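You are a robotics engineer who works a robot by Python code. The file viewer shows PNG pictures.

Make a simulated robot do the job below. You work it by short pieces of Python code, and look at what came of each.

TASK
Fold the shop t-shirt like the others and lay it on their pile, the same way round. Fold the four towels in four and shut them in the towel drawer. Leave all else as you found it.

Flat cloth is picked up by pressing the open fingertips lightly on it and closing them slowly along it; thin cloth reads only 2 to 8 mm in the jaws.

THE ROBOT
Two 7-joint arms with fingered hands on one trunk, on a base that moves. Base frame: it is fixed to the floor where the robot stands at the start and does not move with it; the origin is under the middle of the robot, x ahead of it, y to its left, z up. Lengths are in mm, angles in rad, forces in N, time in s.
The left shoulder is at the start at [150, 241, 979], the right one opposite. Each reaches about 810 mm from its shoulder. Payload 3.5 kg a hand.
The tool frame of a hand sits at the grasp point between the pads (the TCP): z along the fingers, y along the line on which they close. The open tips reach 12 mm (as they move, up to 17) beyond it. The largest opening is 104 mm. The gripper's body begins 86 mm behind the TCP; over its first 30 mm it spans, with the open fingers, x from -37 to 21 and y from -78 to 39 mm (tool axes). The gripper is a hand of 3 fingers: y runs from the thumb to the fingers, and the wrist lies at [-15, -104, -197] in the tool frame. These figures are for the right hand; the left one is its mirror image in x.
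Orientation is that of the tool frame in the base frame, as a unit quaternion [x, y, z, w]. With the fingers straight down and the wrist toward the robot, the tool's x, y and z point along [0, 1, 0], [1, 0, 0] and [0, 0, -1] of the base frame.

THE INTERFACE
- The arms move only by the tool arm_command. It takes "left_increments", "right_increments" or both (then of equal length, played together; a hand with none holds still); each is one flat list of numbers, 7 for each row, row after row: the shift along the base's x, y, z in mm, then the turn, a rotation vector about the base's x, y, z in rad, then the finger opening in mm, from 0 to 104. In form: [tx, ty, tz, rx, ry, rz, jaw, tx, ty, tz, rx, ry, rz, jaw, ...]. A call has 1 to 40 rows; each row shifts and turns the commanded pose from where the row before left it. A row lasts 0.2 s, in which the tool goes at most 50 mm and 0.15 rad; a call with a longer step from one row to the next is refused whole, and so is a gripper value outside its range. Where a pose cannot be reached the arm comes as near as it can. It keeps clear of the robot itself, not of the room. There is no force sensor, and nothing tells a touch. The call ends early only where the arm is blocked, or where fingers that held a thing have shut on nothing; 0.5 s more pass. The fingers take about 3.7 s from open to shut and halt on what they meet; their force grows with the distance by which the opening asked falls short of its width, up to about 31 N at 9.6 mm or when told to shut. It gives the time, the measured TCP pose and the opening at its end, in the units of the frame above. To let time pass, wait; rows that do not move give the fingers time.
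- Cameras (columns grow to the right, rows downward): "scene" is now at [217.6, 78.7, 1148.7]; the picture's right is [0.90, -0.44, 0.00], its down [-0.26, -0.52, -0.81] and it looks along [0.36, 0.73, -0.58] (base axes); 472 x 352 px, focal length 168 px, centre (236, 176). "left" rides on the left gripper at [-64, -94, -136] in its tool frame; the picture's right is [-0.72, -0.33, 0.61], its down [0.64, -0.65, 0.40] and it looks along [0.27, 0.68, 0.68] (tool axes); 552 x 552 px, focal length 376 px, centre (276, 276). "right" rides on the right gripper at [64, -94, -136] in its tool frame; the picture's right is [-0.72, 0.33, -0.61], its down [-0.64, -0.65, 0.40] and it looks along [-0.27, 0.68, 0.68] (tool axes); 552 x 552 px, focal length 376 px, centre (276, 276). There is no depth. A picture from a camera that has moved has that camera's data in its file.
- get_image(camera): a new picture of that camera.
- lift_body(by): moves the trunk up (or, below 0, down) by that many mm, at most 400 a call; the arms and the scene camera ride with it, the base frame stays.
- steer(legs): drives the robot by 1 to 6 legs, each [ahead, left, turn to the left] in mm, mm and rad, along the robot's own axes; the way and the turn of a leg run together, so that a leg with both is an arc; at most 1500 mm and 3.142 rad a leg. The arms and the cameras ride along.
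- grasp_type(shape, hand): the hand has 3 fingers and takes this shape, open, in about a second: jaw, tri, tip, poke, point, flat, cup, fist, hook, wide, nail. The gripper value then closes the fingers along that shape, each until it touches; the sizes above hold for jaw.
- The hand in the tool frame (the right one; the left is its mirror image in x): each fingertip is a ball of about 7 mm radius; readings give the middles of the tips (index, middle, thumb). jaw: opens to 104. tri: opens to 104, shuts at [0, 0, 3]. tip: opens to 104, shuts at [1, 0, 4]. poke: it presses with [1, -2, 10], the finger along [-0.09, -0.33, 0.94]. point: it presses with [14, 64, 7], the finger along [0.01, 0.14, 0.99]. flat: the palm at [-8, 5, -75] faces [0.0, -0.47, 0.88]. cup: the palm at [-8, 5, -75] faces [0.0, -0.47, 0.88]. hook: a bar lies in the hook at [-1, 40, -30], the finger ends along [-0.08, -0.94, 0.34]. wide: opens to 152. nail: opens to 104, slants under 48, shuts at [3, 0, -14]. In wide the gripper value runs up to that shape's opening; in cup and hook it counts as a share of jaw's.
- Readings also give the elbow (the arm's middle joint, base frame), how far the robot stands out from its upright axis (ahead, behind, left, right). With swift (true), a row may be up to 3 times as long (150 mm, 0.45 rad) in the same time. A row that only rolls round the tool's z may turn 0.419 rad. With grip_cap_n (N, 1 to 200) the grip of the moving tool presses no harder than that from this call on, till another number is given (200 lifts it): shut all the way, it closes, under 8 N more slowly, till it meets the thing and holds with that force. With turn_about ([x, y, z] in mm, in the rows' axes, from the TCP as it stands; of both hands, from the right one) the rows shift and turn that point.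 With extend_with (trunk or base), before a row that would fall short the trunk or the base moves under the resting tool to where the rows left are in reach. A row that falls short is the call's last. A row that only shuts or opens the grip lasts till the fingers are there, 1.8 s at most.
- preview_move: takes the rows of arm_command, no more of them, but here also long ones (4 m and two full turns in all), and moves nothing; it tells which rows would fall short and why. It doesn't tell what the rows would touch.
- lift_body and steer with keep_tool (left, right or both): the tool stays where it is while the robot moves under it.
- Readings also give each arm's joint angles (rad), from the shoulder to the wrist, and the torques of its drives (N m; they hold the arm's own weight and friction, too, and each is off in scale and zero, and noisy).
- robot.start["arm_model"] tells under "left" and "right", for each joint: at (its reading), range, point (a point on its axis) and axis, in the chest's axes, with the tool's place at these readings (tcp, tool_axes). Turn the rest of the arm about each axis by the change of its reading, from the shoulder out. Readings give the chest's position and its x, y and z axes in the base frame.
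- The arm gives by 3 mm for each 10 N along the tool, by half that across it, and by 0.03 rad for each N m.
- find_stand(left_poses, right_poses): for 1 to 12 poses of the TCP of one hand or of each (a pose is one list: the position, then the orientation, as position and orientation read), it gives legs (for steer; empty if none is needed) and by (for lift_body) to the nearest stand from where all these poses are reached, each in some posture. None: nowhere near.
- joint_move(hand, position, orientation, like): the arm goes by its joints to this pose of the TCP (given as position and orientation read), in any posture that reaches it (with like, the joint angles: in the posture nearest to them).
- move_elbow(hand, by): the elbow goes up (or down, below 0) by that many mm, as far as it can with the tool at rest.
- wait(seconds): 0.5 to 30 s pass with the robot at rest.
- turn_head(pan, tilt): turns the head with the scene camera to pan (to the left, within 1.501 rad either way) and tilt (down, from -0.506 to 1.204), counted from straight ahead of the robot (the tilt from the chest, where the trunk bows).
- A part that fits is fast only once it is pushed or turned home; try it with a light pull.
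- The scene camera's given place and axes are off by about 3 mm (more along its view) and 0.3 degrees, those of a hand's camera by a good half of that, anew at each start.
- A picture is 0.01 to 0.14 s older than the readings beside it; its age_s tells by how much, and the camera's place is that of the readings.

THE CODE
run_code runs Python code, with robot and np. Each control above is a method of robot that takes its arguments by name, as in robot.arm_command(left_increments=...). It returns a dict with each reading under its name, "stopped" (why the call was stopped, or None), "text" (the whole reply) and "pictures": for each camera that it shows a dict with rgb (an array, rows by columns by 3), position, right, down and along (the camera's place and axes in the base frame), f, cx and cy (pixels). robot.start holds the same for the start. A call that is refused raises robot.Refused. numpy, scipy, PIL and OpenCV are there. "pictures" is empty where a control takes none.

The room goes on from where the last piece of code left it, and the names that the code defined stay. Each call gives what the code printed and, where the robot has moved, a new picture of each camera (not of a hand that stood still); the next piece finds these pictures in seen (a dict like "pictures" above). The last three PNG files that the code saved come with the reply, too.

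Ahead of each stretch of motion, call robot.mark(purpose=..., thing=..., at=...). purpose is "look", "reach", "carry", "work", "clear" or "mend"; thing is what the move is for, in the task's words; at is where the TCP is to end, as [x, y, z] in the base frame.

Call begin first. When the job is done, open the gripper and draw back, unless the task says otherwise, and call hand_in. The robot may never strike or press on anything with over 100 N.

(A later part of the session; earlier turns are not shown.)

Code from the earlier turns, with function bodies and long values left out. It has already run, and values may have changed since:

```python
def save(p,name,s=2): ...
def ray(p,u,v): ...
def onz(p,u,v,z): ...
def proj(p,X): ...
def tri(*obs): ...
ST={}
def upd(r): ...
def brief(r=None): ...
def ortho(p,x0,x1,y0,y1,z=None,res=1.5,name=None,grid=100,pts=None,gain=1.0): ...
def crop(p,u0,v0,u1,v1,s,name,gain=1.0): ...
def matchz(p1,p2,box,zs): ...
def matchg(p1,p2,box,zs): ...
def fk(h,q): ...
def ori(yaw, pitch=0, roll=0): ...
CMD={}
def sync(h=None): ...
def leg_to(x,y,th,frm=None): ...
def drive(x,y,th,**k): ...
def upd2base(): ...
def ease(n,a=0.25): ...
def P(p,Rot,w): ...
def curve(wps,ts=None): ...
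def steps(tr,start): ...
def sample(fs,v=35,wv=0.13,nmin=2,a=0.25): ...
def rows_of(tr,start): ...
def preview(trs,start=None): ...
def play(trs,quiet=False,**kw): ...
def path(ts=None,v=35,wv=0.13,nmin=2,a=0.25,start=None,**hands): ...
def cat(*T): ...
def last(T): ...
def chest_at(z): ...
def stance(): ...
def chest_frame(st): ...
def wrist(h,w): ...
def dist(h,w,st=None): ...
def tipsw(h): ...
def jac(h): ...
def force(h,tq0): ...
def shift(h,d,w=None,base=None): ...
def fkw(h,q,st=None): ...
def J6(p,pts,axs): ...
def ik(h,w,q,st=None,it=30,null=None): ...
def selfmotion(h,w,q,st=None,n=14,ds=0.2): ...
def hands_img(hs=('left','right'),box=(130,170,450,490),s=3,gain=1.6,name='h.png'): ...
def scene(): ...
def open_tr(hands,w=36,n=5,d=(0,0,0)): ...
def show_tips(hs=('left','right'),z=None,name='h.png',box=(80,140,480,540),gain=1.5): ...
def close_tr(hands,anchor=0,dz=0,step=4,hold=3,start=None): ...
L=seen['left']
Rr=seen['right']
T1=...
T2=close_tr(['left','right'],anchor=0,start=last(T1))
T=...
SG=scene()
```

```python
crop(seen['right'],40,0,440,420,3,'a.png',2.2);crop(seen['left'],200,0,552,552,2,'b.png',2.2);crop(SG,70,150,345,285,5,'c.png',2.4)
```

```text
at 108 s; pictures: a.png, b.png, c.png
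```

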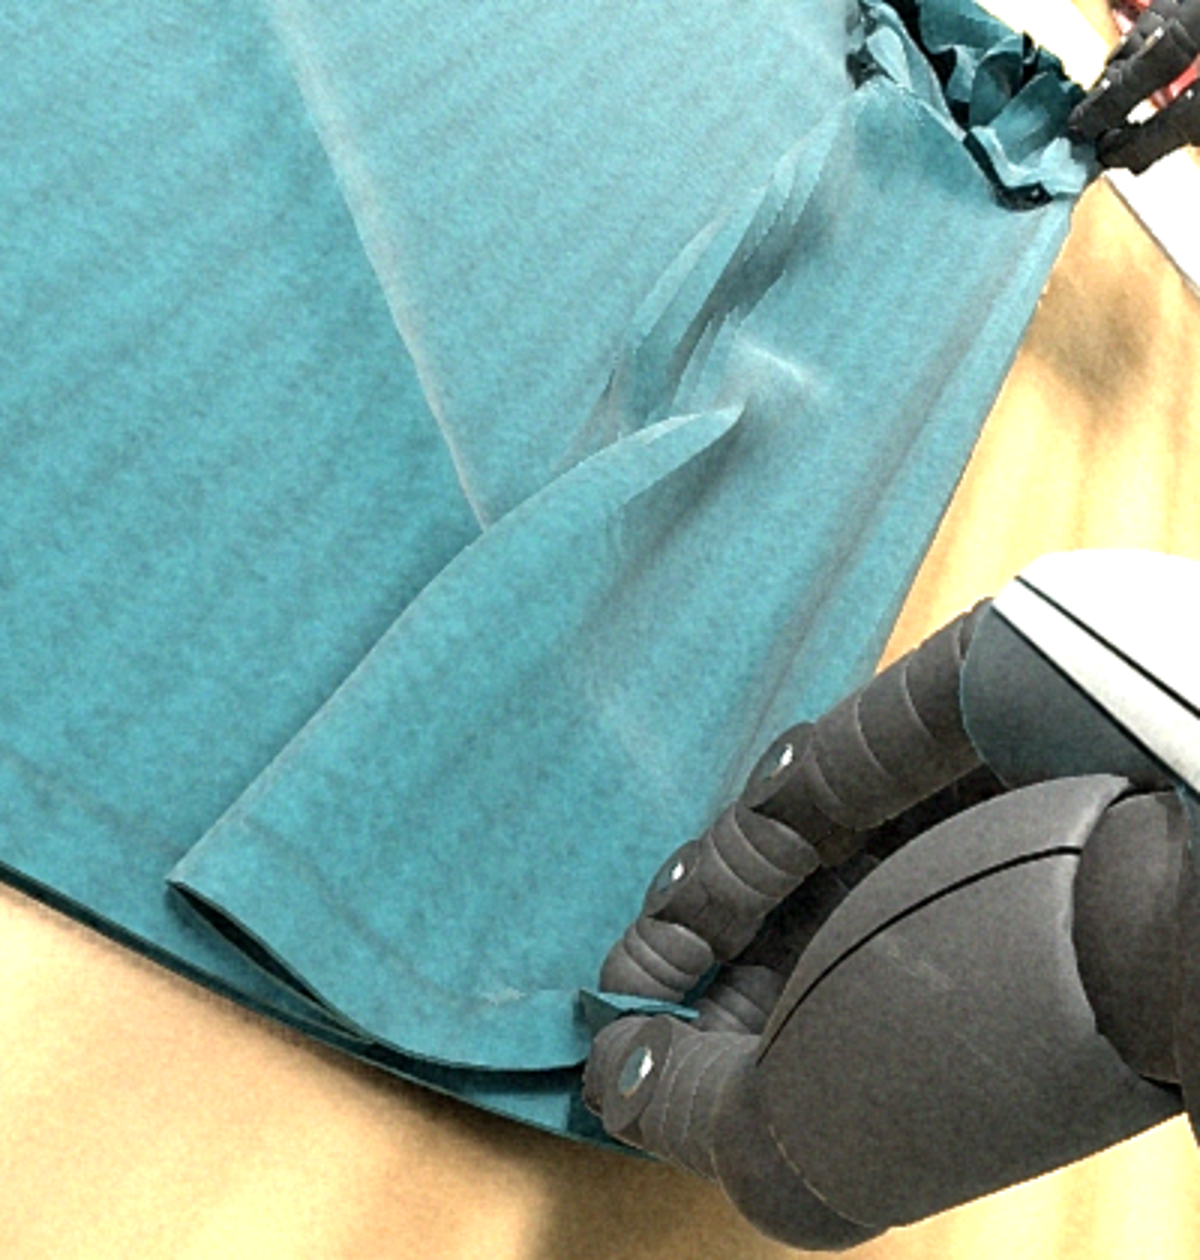

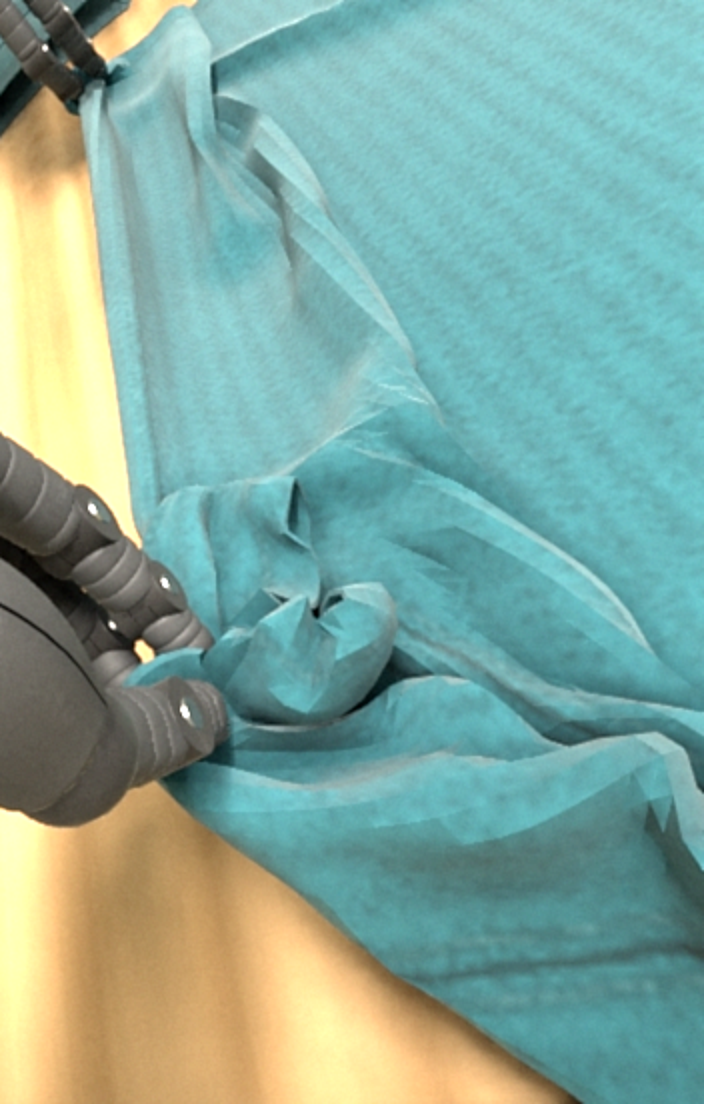

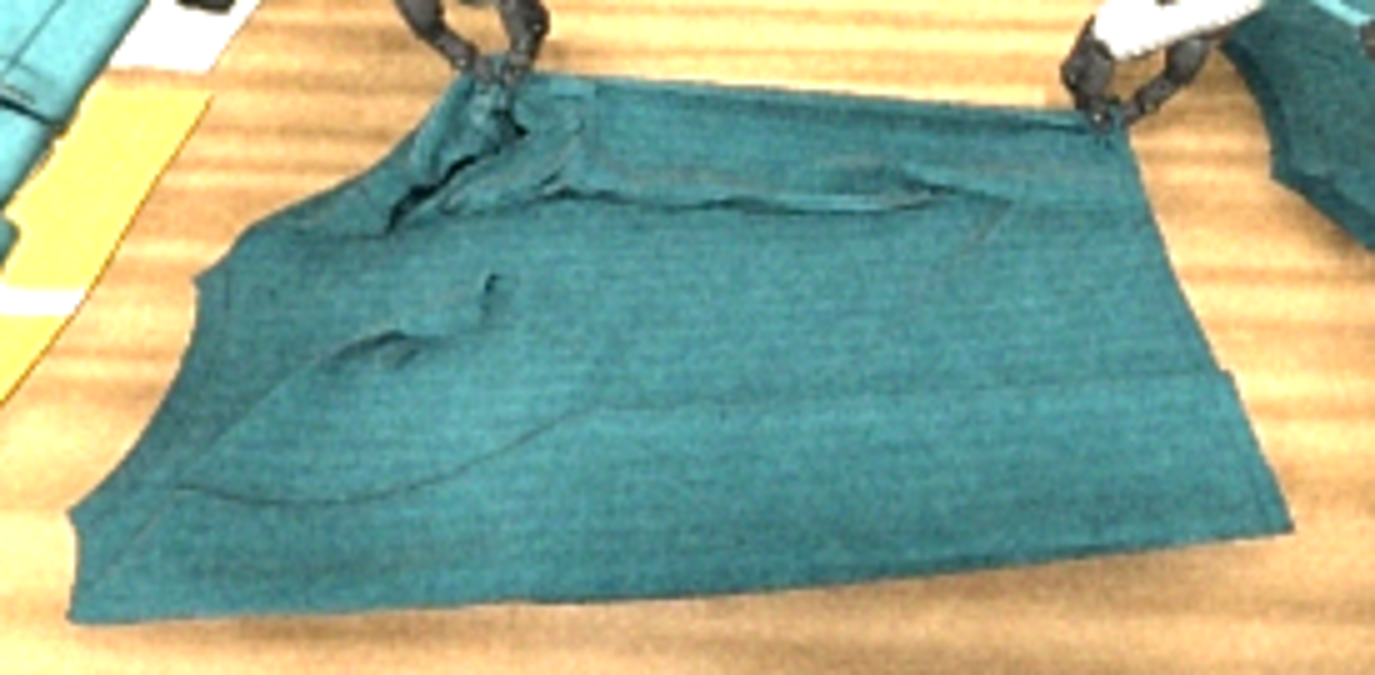

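```python
T0=path(left=[P([880,-117,836],ori(-82),0)],right=[P([846,-583,824],ori(84),0)],nmin=4)
T1={h:[P(last(T0)[h]['p']+[0,0,1.5*i],last(T0)[h]['R'],w) for i,w in enumerate((12,18,24,30,30))] for h in T0}
T2=path(start=last(T1),left=[P([875,-112,875],ori(-80),40),P([835,-60,905],ori(-70),50)],right=[P([846,-590,860],ori(84),36),P([790,-520,905],ori(80),40)],nmin=7)
T=cat(T0,T1,T2)
if preview(T): play(T)
SG=scene();ortho(SG,450,1100,-800,200,name='a.png',gain=2,res=0.8,grid=50)
crop(robot.get_image(camera='left')['pictures']['left'],160,0,552,552,2,'b.png',2.3)
```

```text
preview(18 rows,k=1): every row is in reach
left p [834.2 -60.9 905.6] err [-0.8 -0.9  0.6] rot 0.006 w 48.9 tips [[-6.7, 31.1, 3.7], [11.0, 31.8, 4.0], [0.5, -33.5, 2.9]] 
   q [0.969, 0.845, -0.525, 1.496, 1.51, -1.463, -0.819] tq [11.59, 4.57, 4.33, 2.2, 0.38, 0.21, 0.18] el [553.0, 112.0, 1027.0]
right p [ 791.  -519.9  904.7] err [ 1.   0.1 -0.3] rot 0.003 w 37.3 tips [[6.2, 26.8, 3.9], [-10.5, 26.5, 3.8], [0.3, -26.8, 3.1]] 
   q [1.141, 0.67, -0.836, 1.576, 1.545, -1.407, -0.761] tq [11.85, 2.22, 4.57, 2.55, 0.41, 0.24, 0.08] el [552.0, -757.0, 1032.0]
at 117 s; pictures: scene, right, left, a.png, b.png
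```

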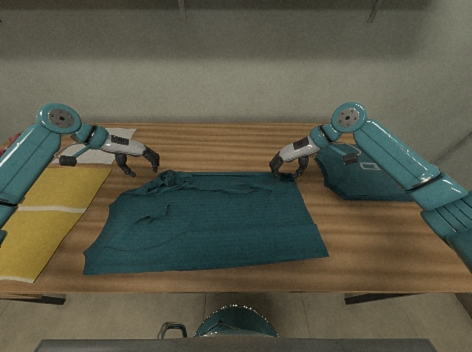

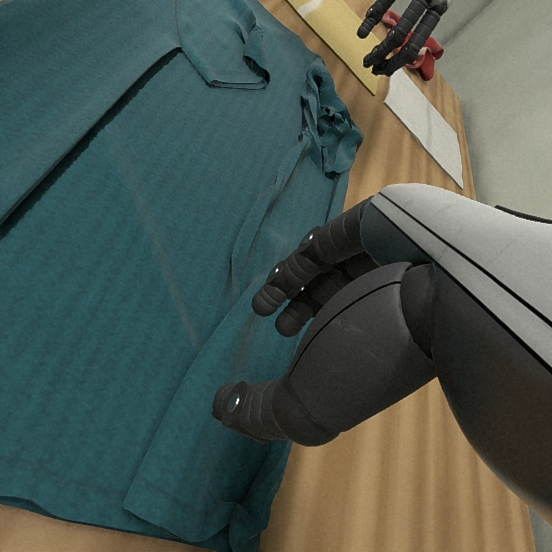

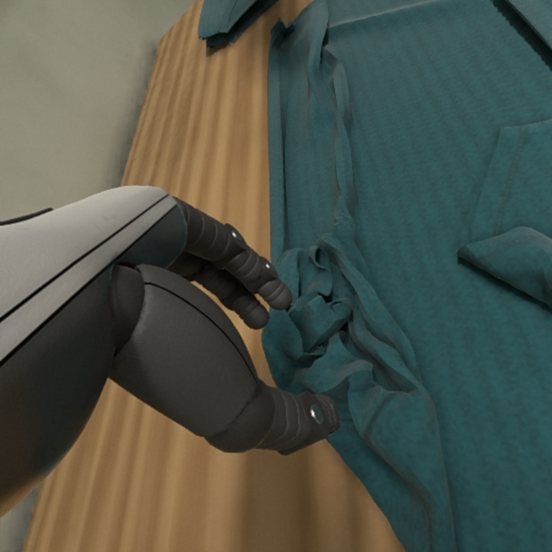

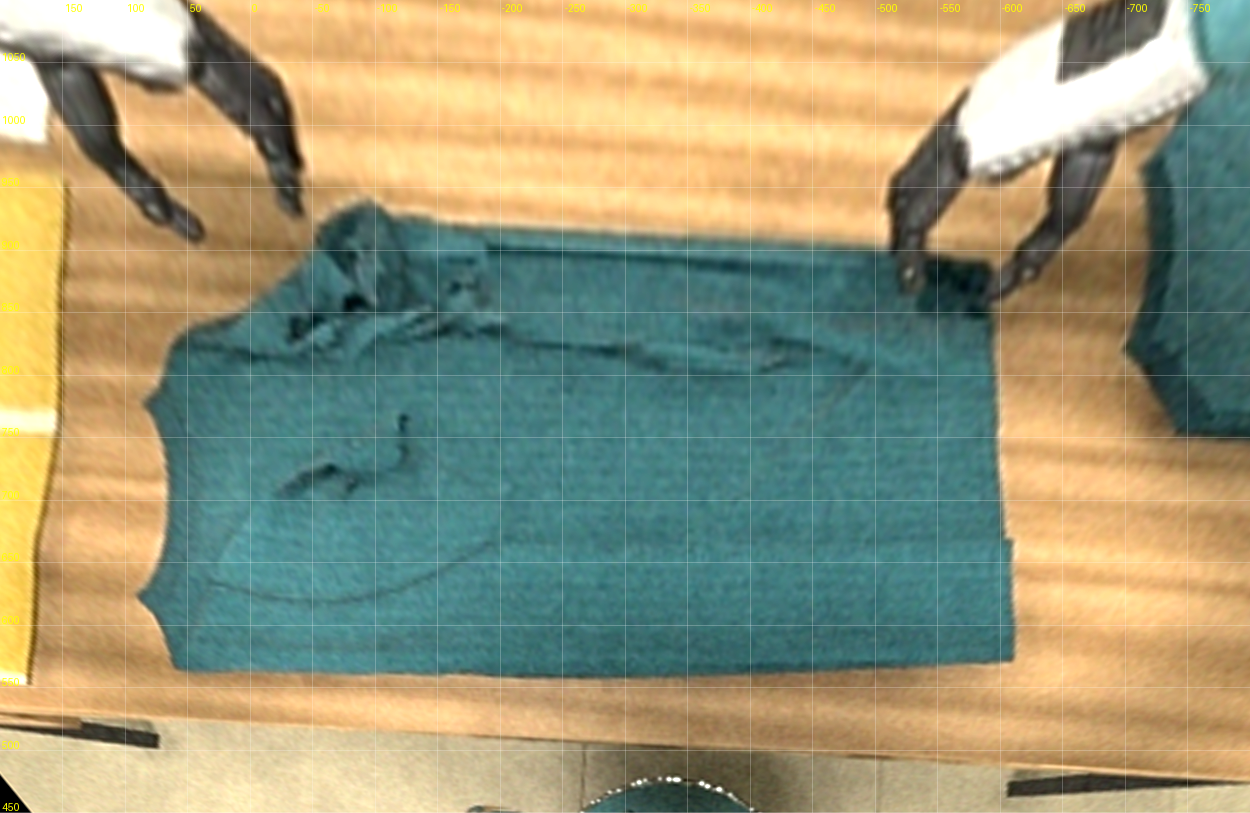

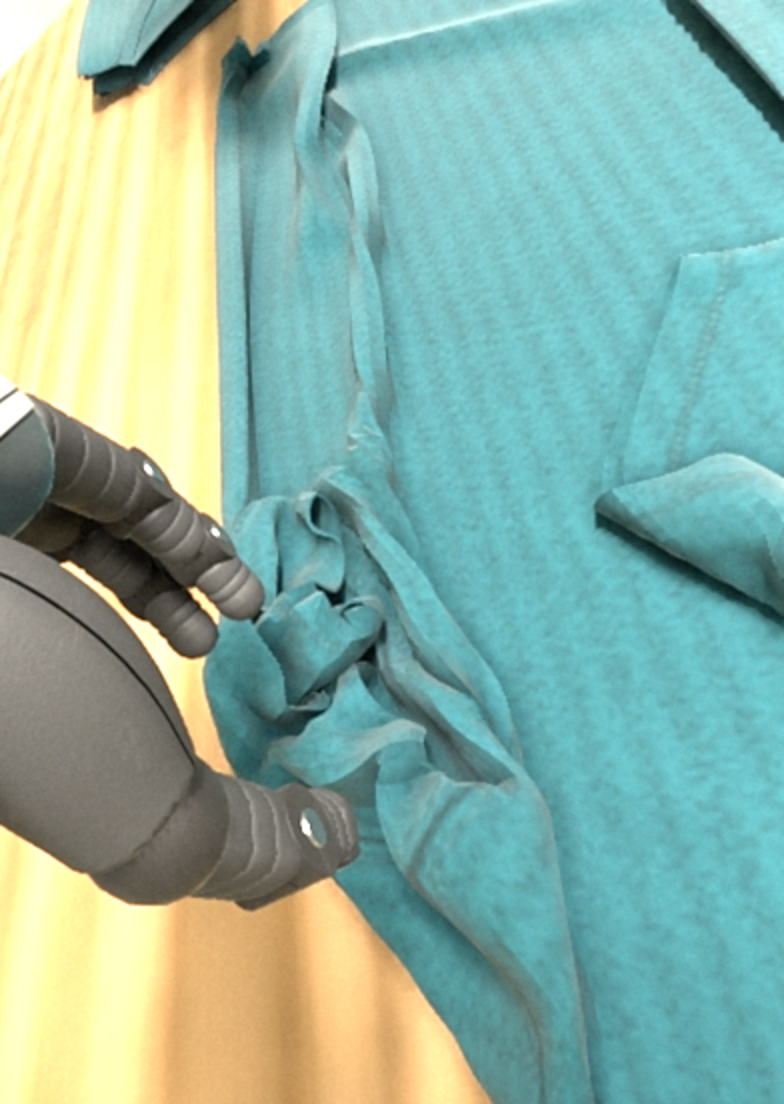

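```python
L=seen['left'];Rr=seen['right']
crop(L,250,220,440,460,5,'a.png',2.4);crop(Rr,280,45,380,190,8,'b.png',2.4);crop(SG,130,160,200,200,16,'c.png',2.6)
for z in(815,825,835,845): print(z,onz(L,315,320,z).round(),onz(L,316,255,z).round(),onz(Rr,335,125,z).round(),'hem',onz(Rr,124,504,z-8).round())
```

```text
815 [ 872. -122.  815.] [ 862. -180.  815.] [870. -86. 815.] hem [ 789. -584.  807.]
825 [ 866. -117.  825.] [ 857. -171.  825.] [ 863. -108.  825.] hem [ 786. -584.  817.]
835 [ 860. -111.  835.] [ 852. -163.  835.] [ 856. -131.  835.] hem [ 782. -585.  827.]
845 [ 854. -105.  845.] [ 846. -155.  845.] [ 849. -154.  845.] hem [ 779. -586.  837.]
at 117 s; pictures: a.png, b.png, c.png
```

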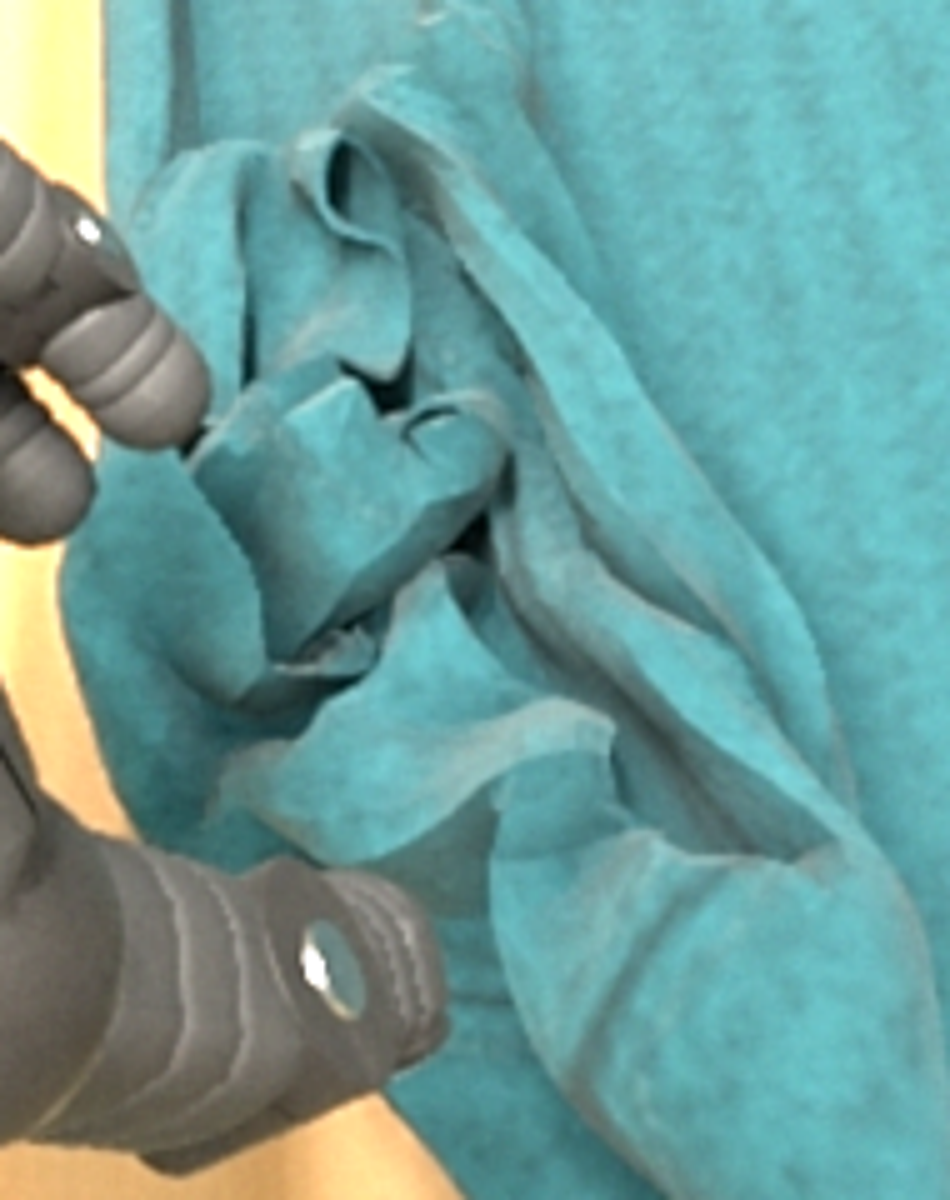

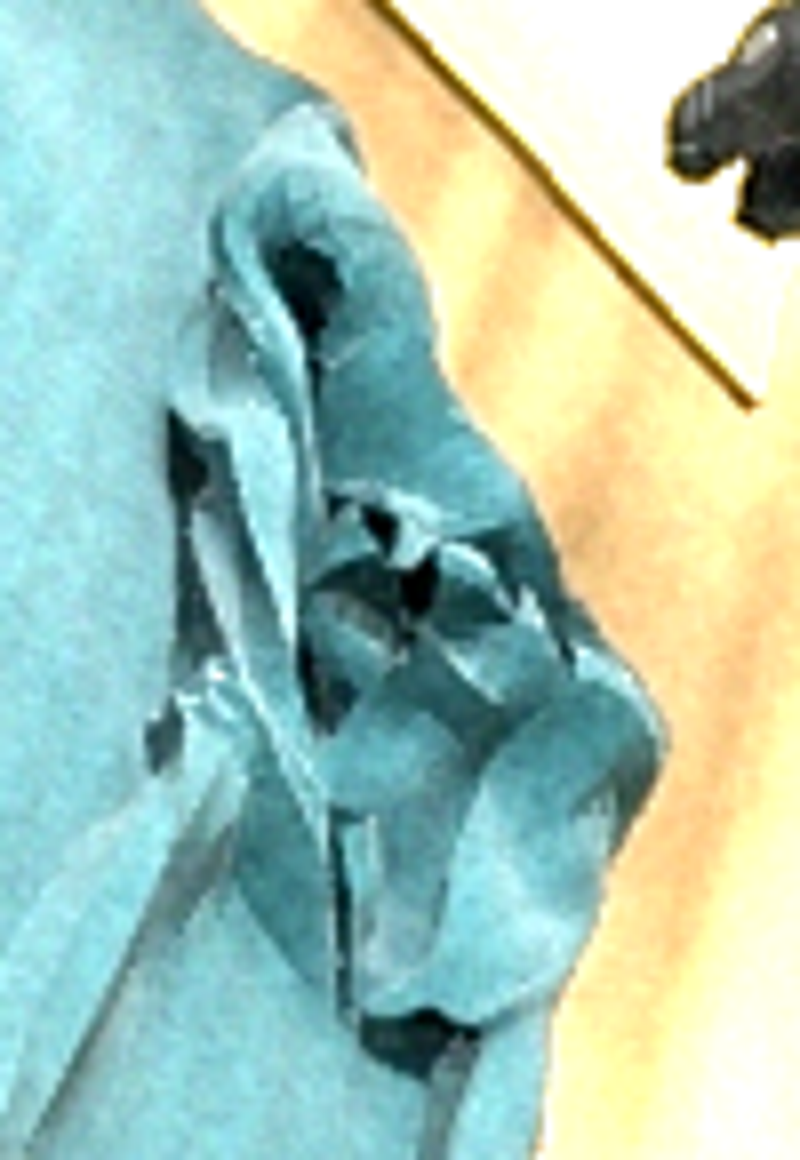

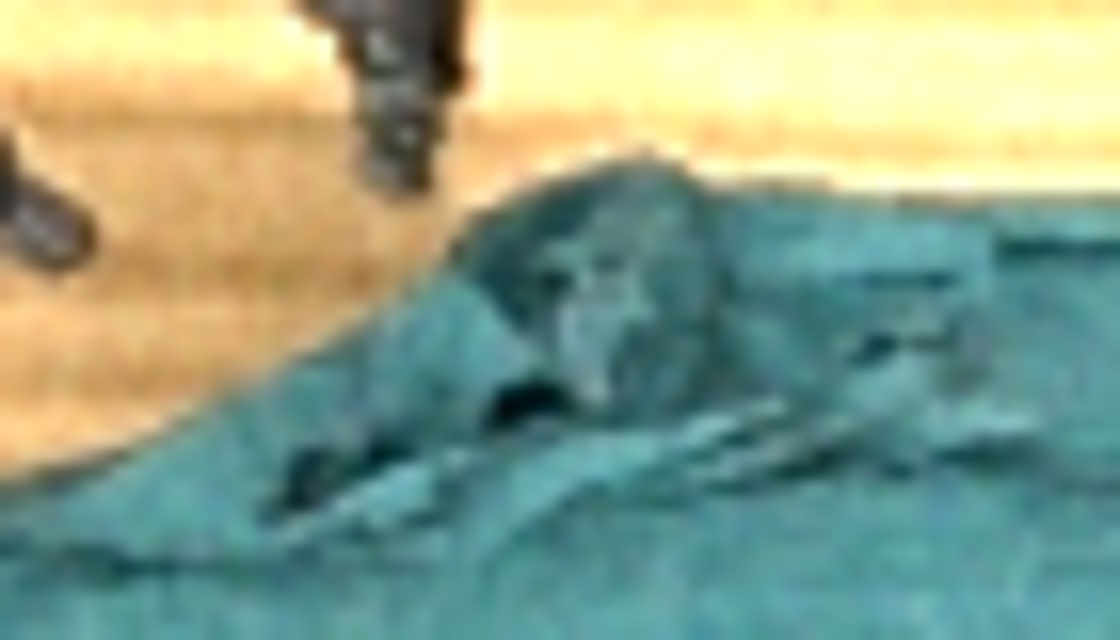

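```python
robot.mark(purpose='mend',thing='shop t-shirt, bunched far sleeve and flap',at=[858,-113,824])
T1=path(left=[P([857,-108,862],ori(-82),46),P([858,-112,824],ori(-82),46)],right=[P([803,-563,855],ori(88),54),P([805,-567,817.5],ori(88),54)],nmin=7)
T2=close_tr(['left','right'],anchor=0,start=last(T1))
T=cat(T1,T2)
if preview(T): play(T,grip_cap_n=15)
hands_img(box=(120,200,440,520),gain=2,name='b.png')
T=path(left=[P([850,-110,930],ori(-82),0)],right=[P([812,-569,860],ori(88),0)],nmin=6)
if min(ST['left']['w'],ST['right']['w'])>1.5: play(T)
SG=scene();crop(SG,70,100,345,285,5,'c.png',2.4)
```

```text
preview(23 rows,k=1): every row is in reach
left p [ 856.9 -112.9  824.5] err [-1.1 -0.9  0.5] rot 0.005 w 11.7 tips [[-6.2, 10.7, 3.2], [10.1, 13.8, 2.8], [-1.3, -7.5, 0.8]] 
   q [1.004, 0.618, -0.639, 1.197, 1.449, -1.428, -1.127] tq [12.64, 3.39, 3.91, 2.59, 0.47, 0.05, 0.14] el [586.0, 55.0, 1002.0]
right p [ 805.4 -567.   817.6] err [0.4 0.  0.1] rot 0.005 w 7.0 tips [[6.2, 11.5, 3.9], [-10.7, 9.5, 3.3], [0.7, -7.3, 2.0]] 
   q [1.061, 0.627, -0.843, 1.255, 1.581, -1.405, -1.213] tq [11.27, 3.62, 3.83, 2.94, 0.32, 0.02, 0.04] el [547.0, -745.0, 1010.0]
left p [ 848.4 -111.1  930.4] err [-1.6 -1.1  0.4] rot 0.004 w 11.7 tips [[-6.2, 10.7, 3.2], [10.1, 13.8, 2.8], [-1.3, -7.5, 0.8]] 
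   q [1.133, 0.681, -0.588, 1.367, 1.506, -1.602, -0.927] tq [13.4, 2.82, 4.2, 2.06, 0.47, 0.2, 0.1] el [596.0, 71.0, 1036.0]
right p [ 812.4 -569.1  859.1] err [ 0.4 -0.1 -0.9] rot 0.005 w 6.2 tips [[5.8, 11.1, 3.4], [-10.7, 9.5, 3.3], [0.7, -7.3, 2.0]] 
   q [1.147, 0.644, -0.853, 1.278, 1.621, -1.461, -1.157] tq [12.19, 2.93, 4.22, 3.13, 0.54, 0.07, 0.08] el [556.0, -750.0, 1029.0]
at 126 s; pictures: scene, right, left, b.png, c.png
```

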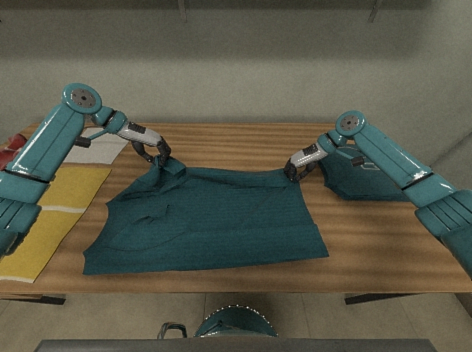

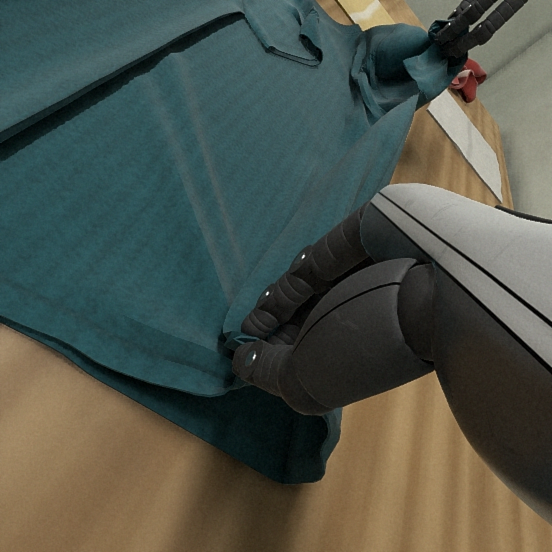

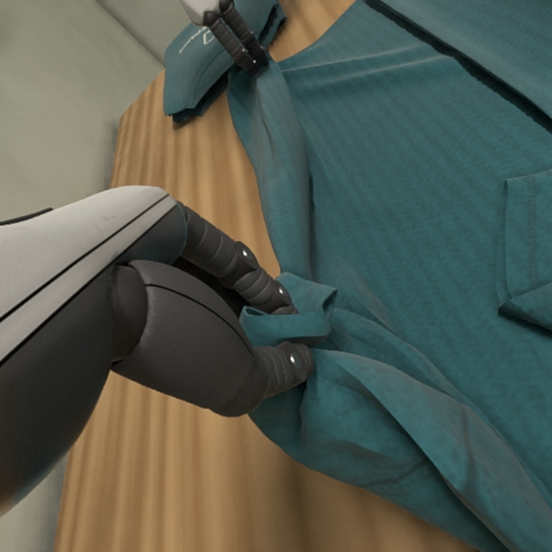

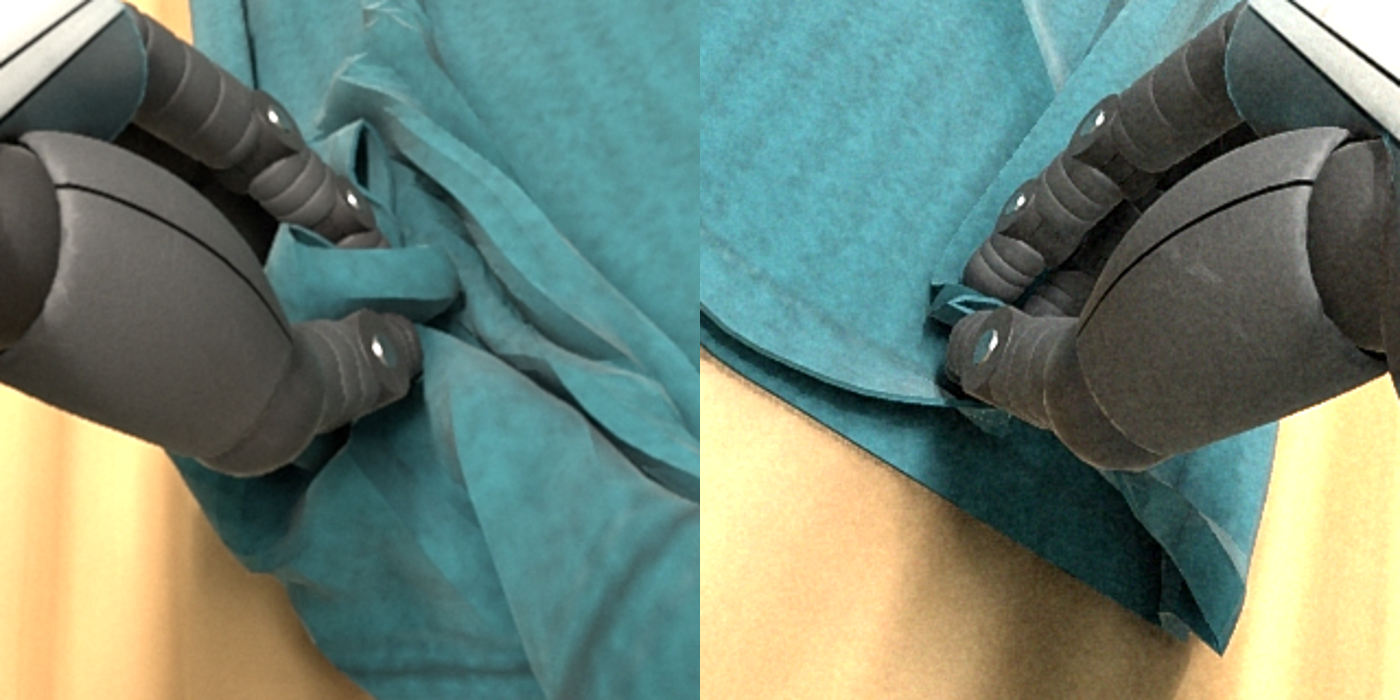

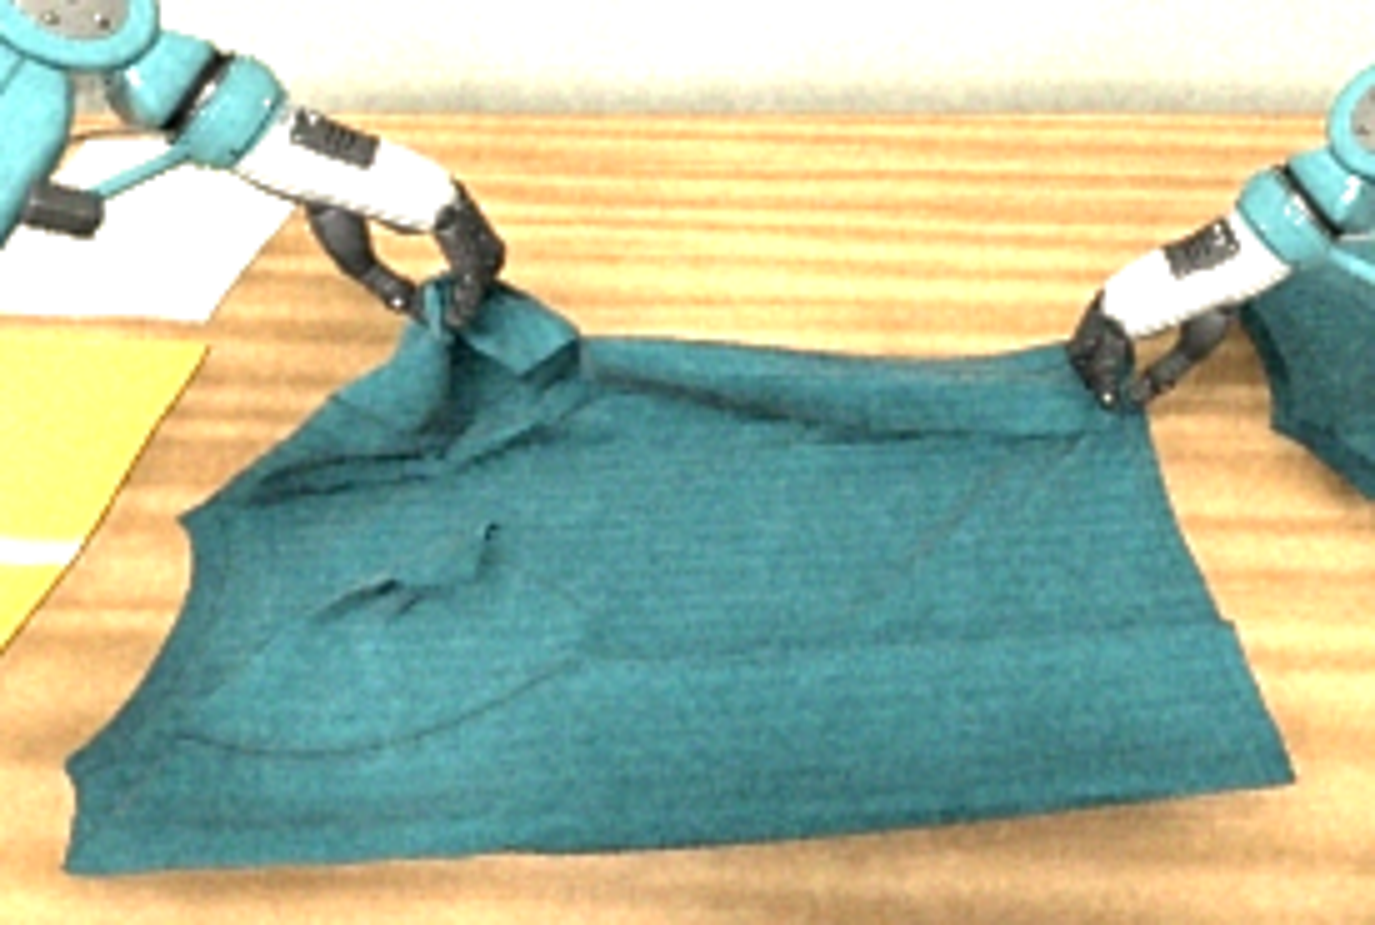

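```python
yR=ori(88)
Rt=[P([808,-572,845],yR,0),P([805,-574,832],yR,0)]+[P([805,-576,830],yR,w) for w in(12,18,24,30,34)]
T0={'right':Rt}
T1=path(start={'left':CMD['left'],'right':Rt[-1]},left=[P([838,-108,975],ori(-78),0),P([815,-104,1035],ori(-70),0)],right=[P([803,-580,865],ori(84),36),P([770,-545,890],ori(45),40)],nmin=8)
play(T0,quiet=True)
if preview(T1): play(T1)
SG=scene();crop(SG,70,80,345,285,5,'c.png',2.4);crop(robot.get_image(camera='right')['pictures']['right'],0,100,400,552,2,'b.png',2.3)
```

```text
preview(14 rows,k=1): every row is in reach
left p [ 814.5 -105.1 1035.2] err [-0.5 -1.1  0.2] rot 0.006 w 9.9 tips [[-7.0, 10.1, 3.1], [10.8, 11.8, 2.8], [-1.4, -6.8, 1.9]] 
   q [1.227, 0.785, -0.499, 1.641, 1.548, -1.693, -0.503] tq [12.3, 3.29, 4.55, 1.23, 0.26, 0.44, 0.11] el [590.0, 98.0, 1068.0]
right p [ 770.4 -545.5  889.7] err [ 0.4 -0.5 -0.3] rot 0.005 w 37.7 tips [[5.9, 26.5, 3.8], [-10.6, 26.9, 4.6], [0.3, -28.6, 3.5]] 
   q [0.977, 0.885, -0.824, 1.957, 1.175, -1.182, 0.002] tq [8.97, 4.37, 5.17, 2.74, 0.07, 0.58, 0.05] el [495.0, -803.0, 1026.0]
at 133 s; pictures: scene, right, left, c.png, b.png
```

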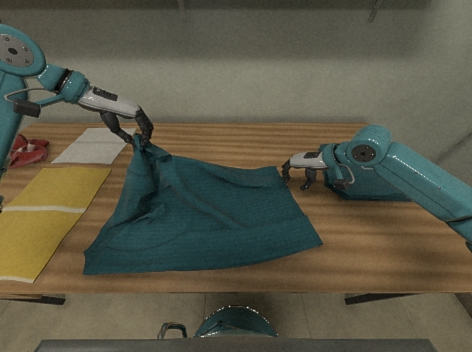

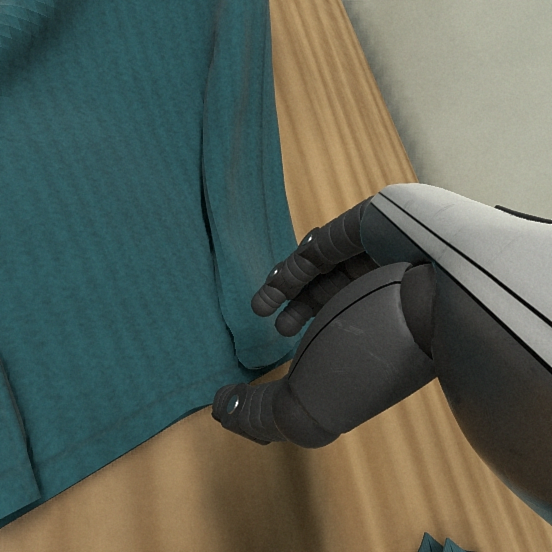

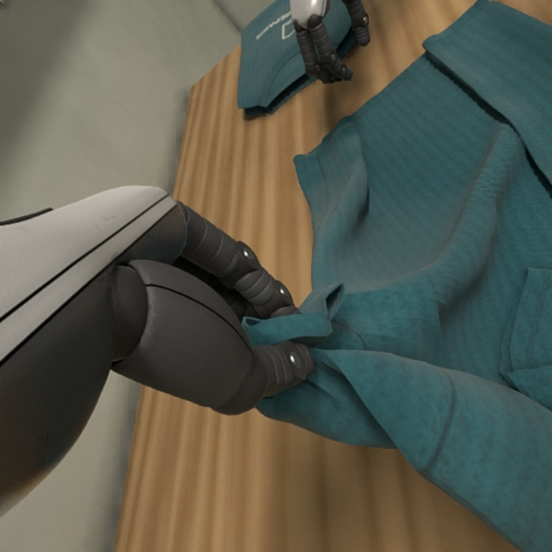

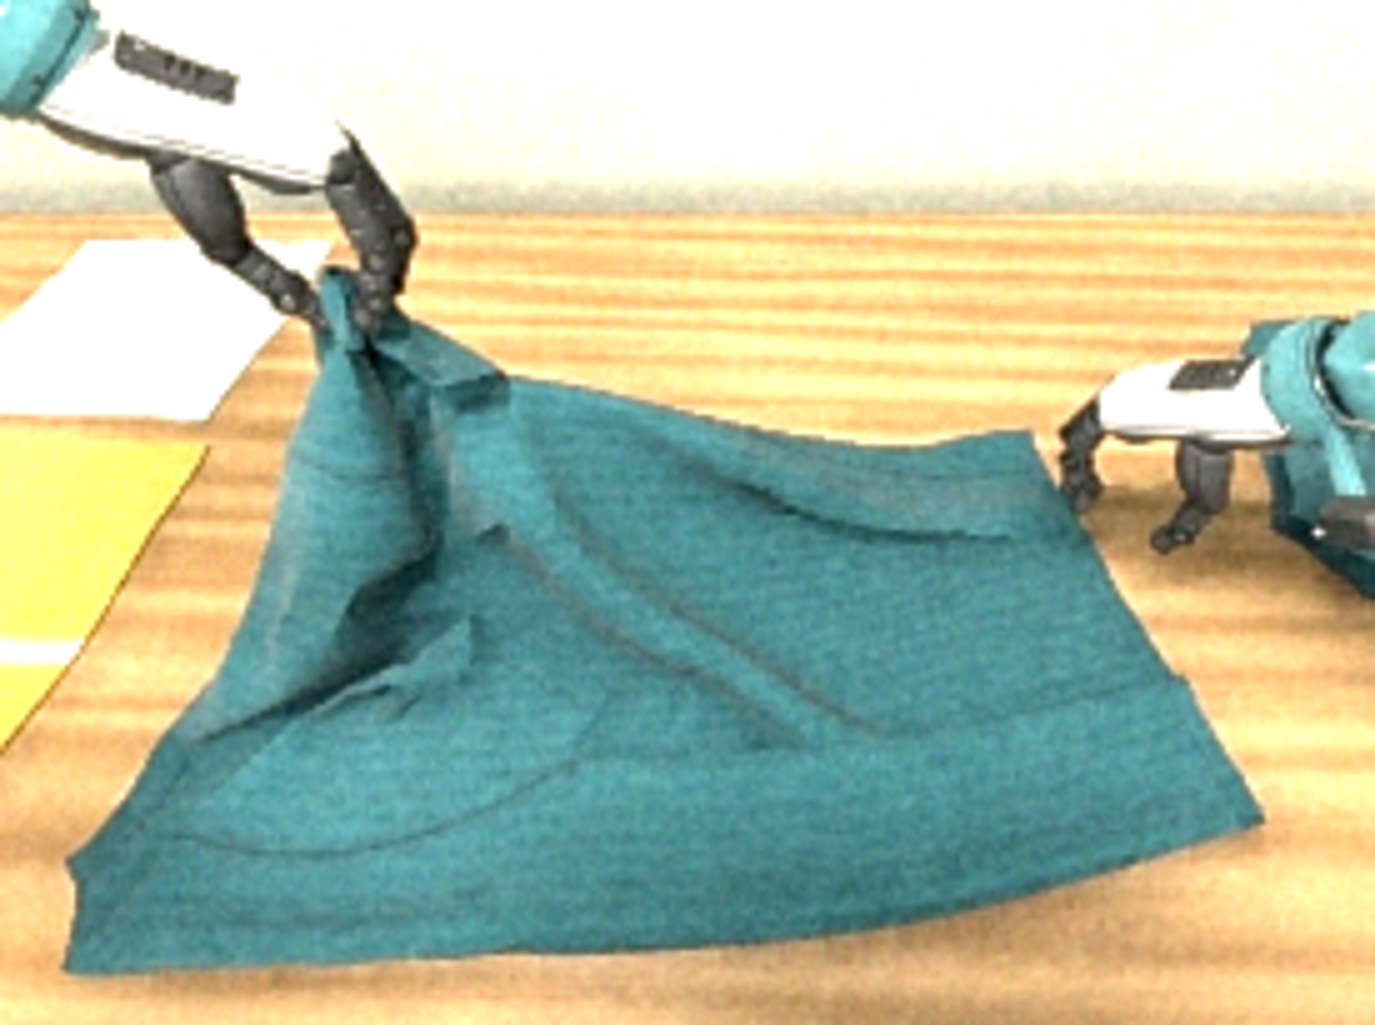

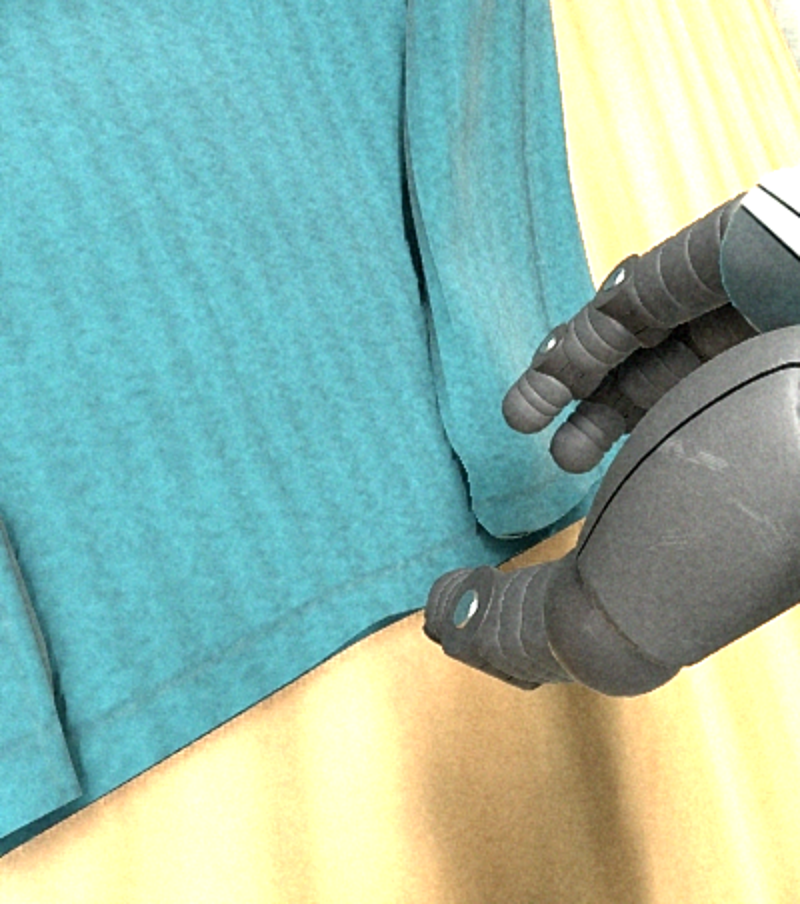

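```python
Rr=seen['right']
for n_,uv,z in(('flapcorner',(245,367),810),('flap edge',(216,290),810),('flap edge2',(204,170),815),('far edge',(293,240),808),('far edge2',(277,100),820),('near flap corner',(40,498),806),('hem',(212,404),802),('hem0',(0,528),802)): print(n_,onz(Rr,*uv,z).round())
print('far corner',onz(seen['left'],294,158,808).round(),onz(SG,276,166.5,808).round(),'near corner',onz(SG,322.5,244.5,803).round())
ortho(SG,450,1100,-800,200,name='a.png',gain=2,res=0.8,grid=50)
```

```text
flapcorner [ 818. -542.  810.]
flap edge [ 810. -484.  810.]
flap edge2 [ 824. -380.  815.]
far edge [ 911. -436.  808.]
far edge2 [ 947. -262.  820.]
near flap corner [ 693. -579.  806.]
hem [ 791. -560.  802.]
hem0 [ 679. -586.  802.]
far corner [ 927. -543.  808.] [ 926. -534.  808.] near corner [ 605. -604.  803.]
at 133 s; pictures: a.png
```

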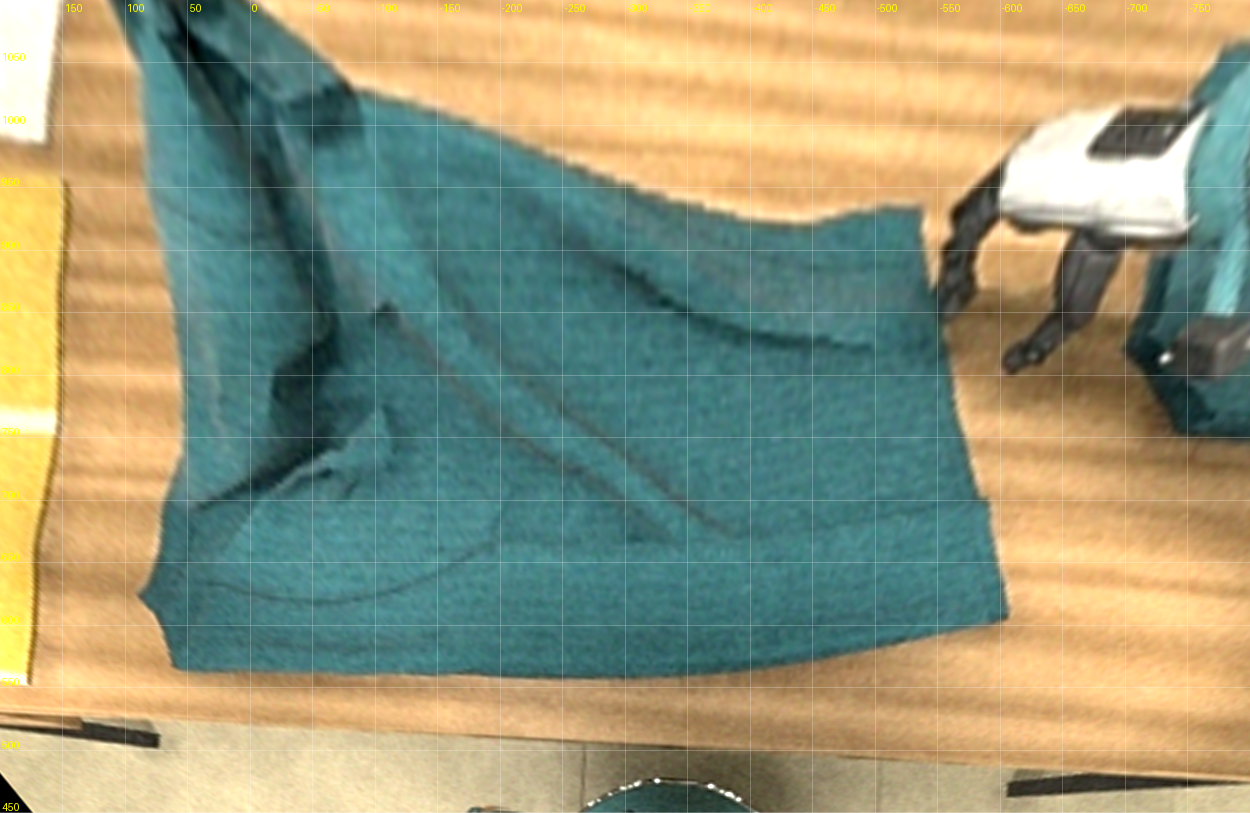

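```python
robot.mark(purpose='mend',thing='shop t-shirt, far flap at the hem',at=[852,-513,816])
T1=path(right=[P([848,-515,850],ori(16),46),P([853,-513,816.5],ori(12),46)],ts=[0,.65,1],nmin=6)
T2=close_tr(['right'],anchor=-0.6,start=last(T1))
T=cat(T1,T2)
if preview(T): play(T,grip_cap_n=15)
if ST['right']['w']>1.5:
    T=path(right=[shift('right',[0,-6,30])],nmin=4);play(T)
hands_img(box=(0,100,450,550),gain=2,name='b.png')
```

```text
preview(22 rows,k=1): every row is in reach
right p [ 841.3 -515.7  816.3] err [ 0.3 -0.1 -0.2] rot 0.002 w 4.8 tips [[5.8, 7.4, 4.3], [-10.3, 7.9, 2.8], [1.2, -5.9, 1.0]] 
   q [0.927, 0.581, -0.909, 1.719, 0.572, -1.225, 0.606] tq [10.08, 2.39, 4.08, 3.81, -0.19, 0.32, 0.04] el [531.0, -732.0, 976.0]
right p [ 841.6 -521.8  845.9] err [ 0.6 -0.2 -0.6] rot 0.003 w 4.0 tips [[5.8, 7.4, 4.3], [-10.8, 7.0, 3.2], [1.2, -5.9, 1.0]] 
   q [0.979, 0.611, -0.899, 1.765, 0.63, -1.283, 0.607] tq [11.15, 2.28, 4.45, 3.39, -0.36, 0.36, 0.08] el [536.0, -740.0, 989.0]
at 139 s; pictures: scene, right, b.png
```

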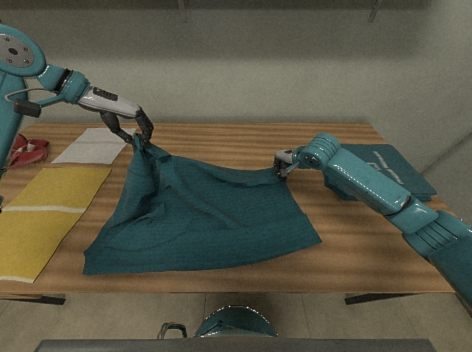

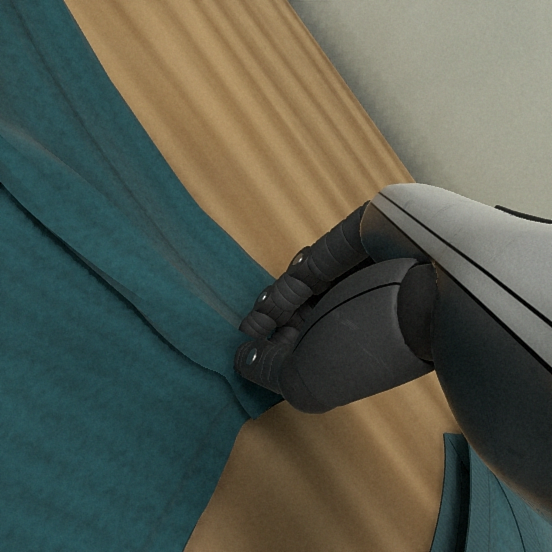

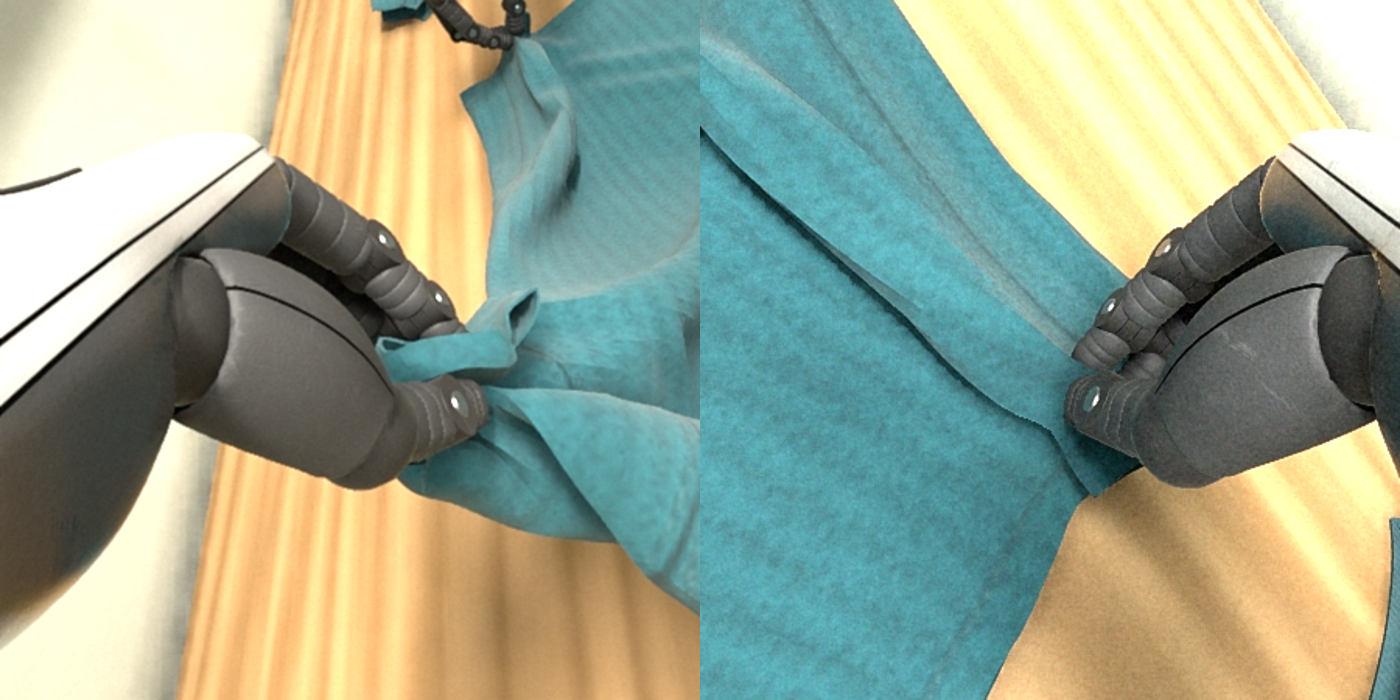

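```python
T=path(left=[P([885,-110,975],ori(-62),0),P([935,-115,895],ori(-50),0)],right=[P([834,-548,848],ori(8),0),P([822,-578,848],ori(3),0)],v=25)
if preview(T): play(T)
SG=scene();ortho(SG,450,1100,-800,200,name='a.png',gain=2,res=0.8,grid=50)
```

```text
preview(10 rows,k=1): every row is in reach
left p [ 934.2 -116.2  895.5] err [-0.8 -1.2  0.5] rot 0.005 w 9.9 tips [[-7.0, 10.1, 3.1], [11.2, 13.4, 3.5], [-0.3, -6.8, 1.4]] 
   q [1.168, 0.569, -0.648, 1.166, 1.215, -1.295, -0.548] tq [14.06, 2.8, 4.13, 2.79, 0.13, 0.5, 0.17] el [614.0, 40.0, 1033.0]
right p [ 822.4 -578.1  847.5] err [ 0.4 -0.1 -0.5] rot 0.003 w 3.6 tips [[5.8, 7.4, 4.3], [-10.6, 6.1, 3.4], [1.2, -5.9, 1.0]] 
   q [0.899, 0.745, -0.827, 1.866, 0.611, -1.312, 0.721] tq [9.8, 3.64, 4.43, 2.91, -0.48, 0.27, 0.0] el [505.0, -773.0, 994.0]
at 142 s; pictures: scene, right, left, a.png
```

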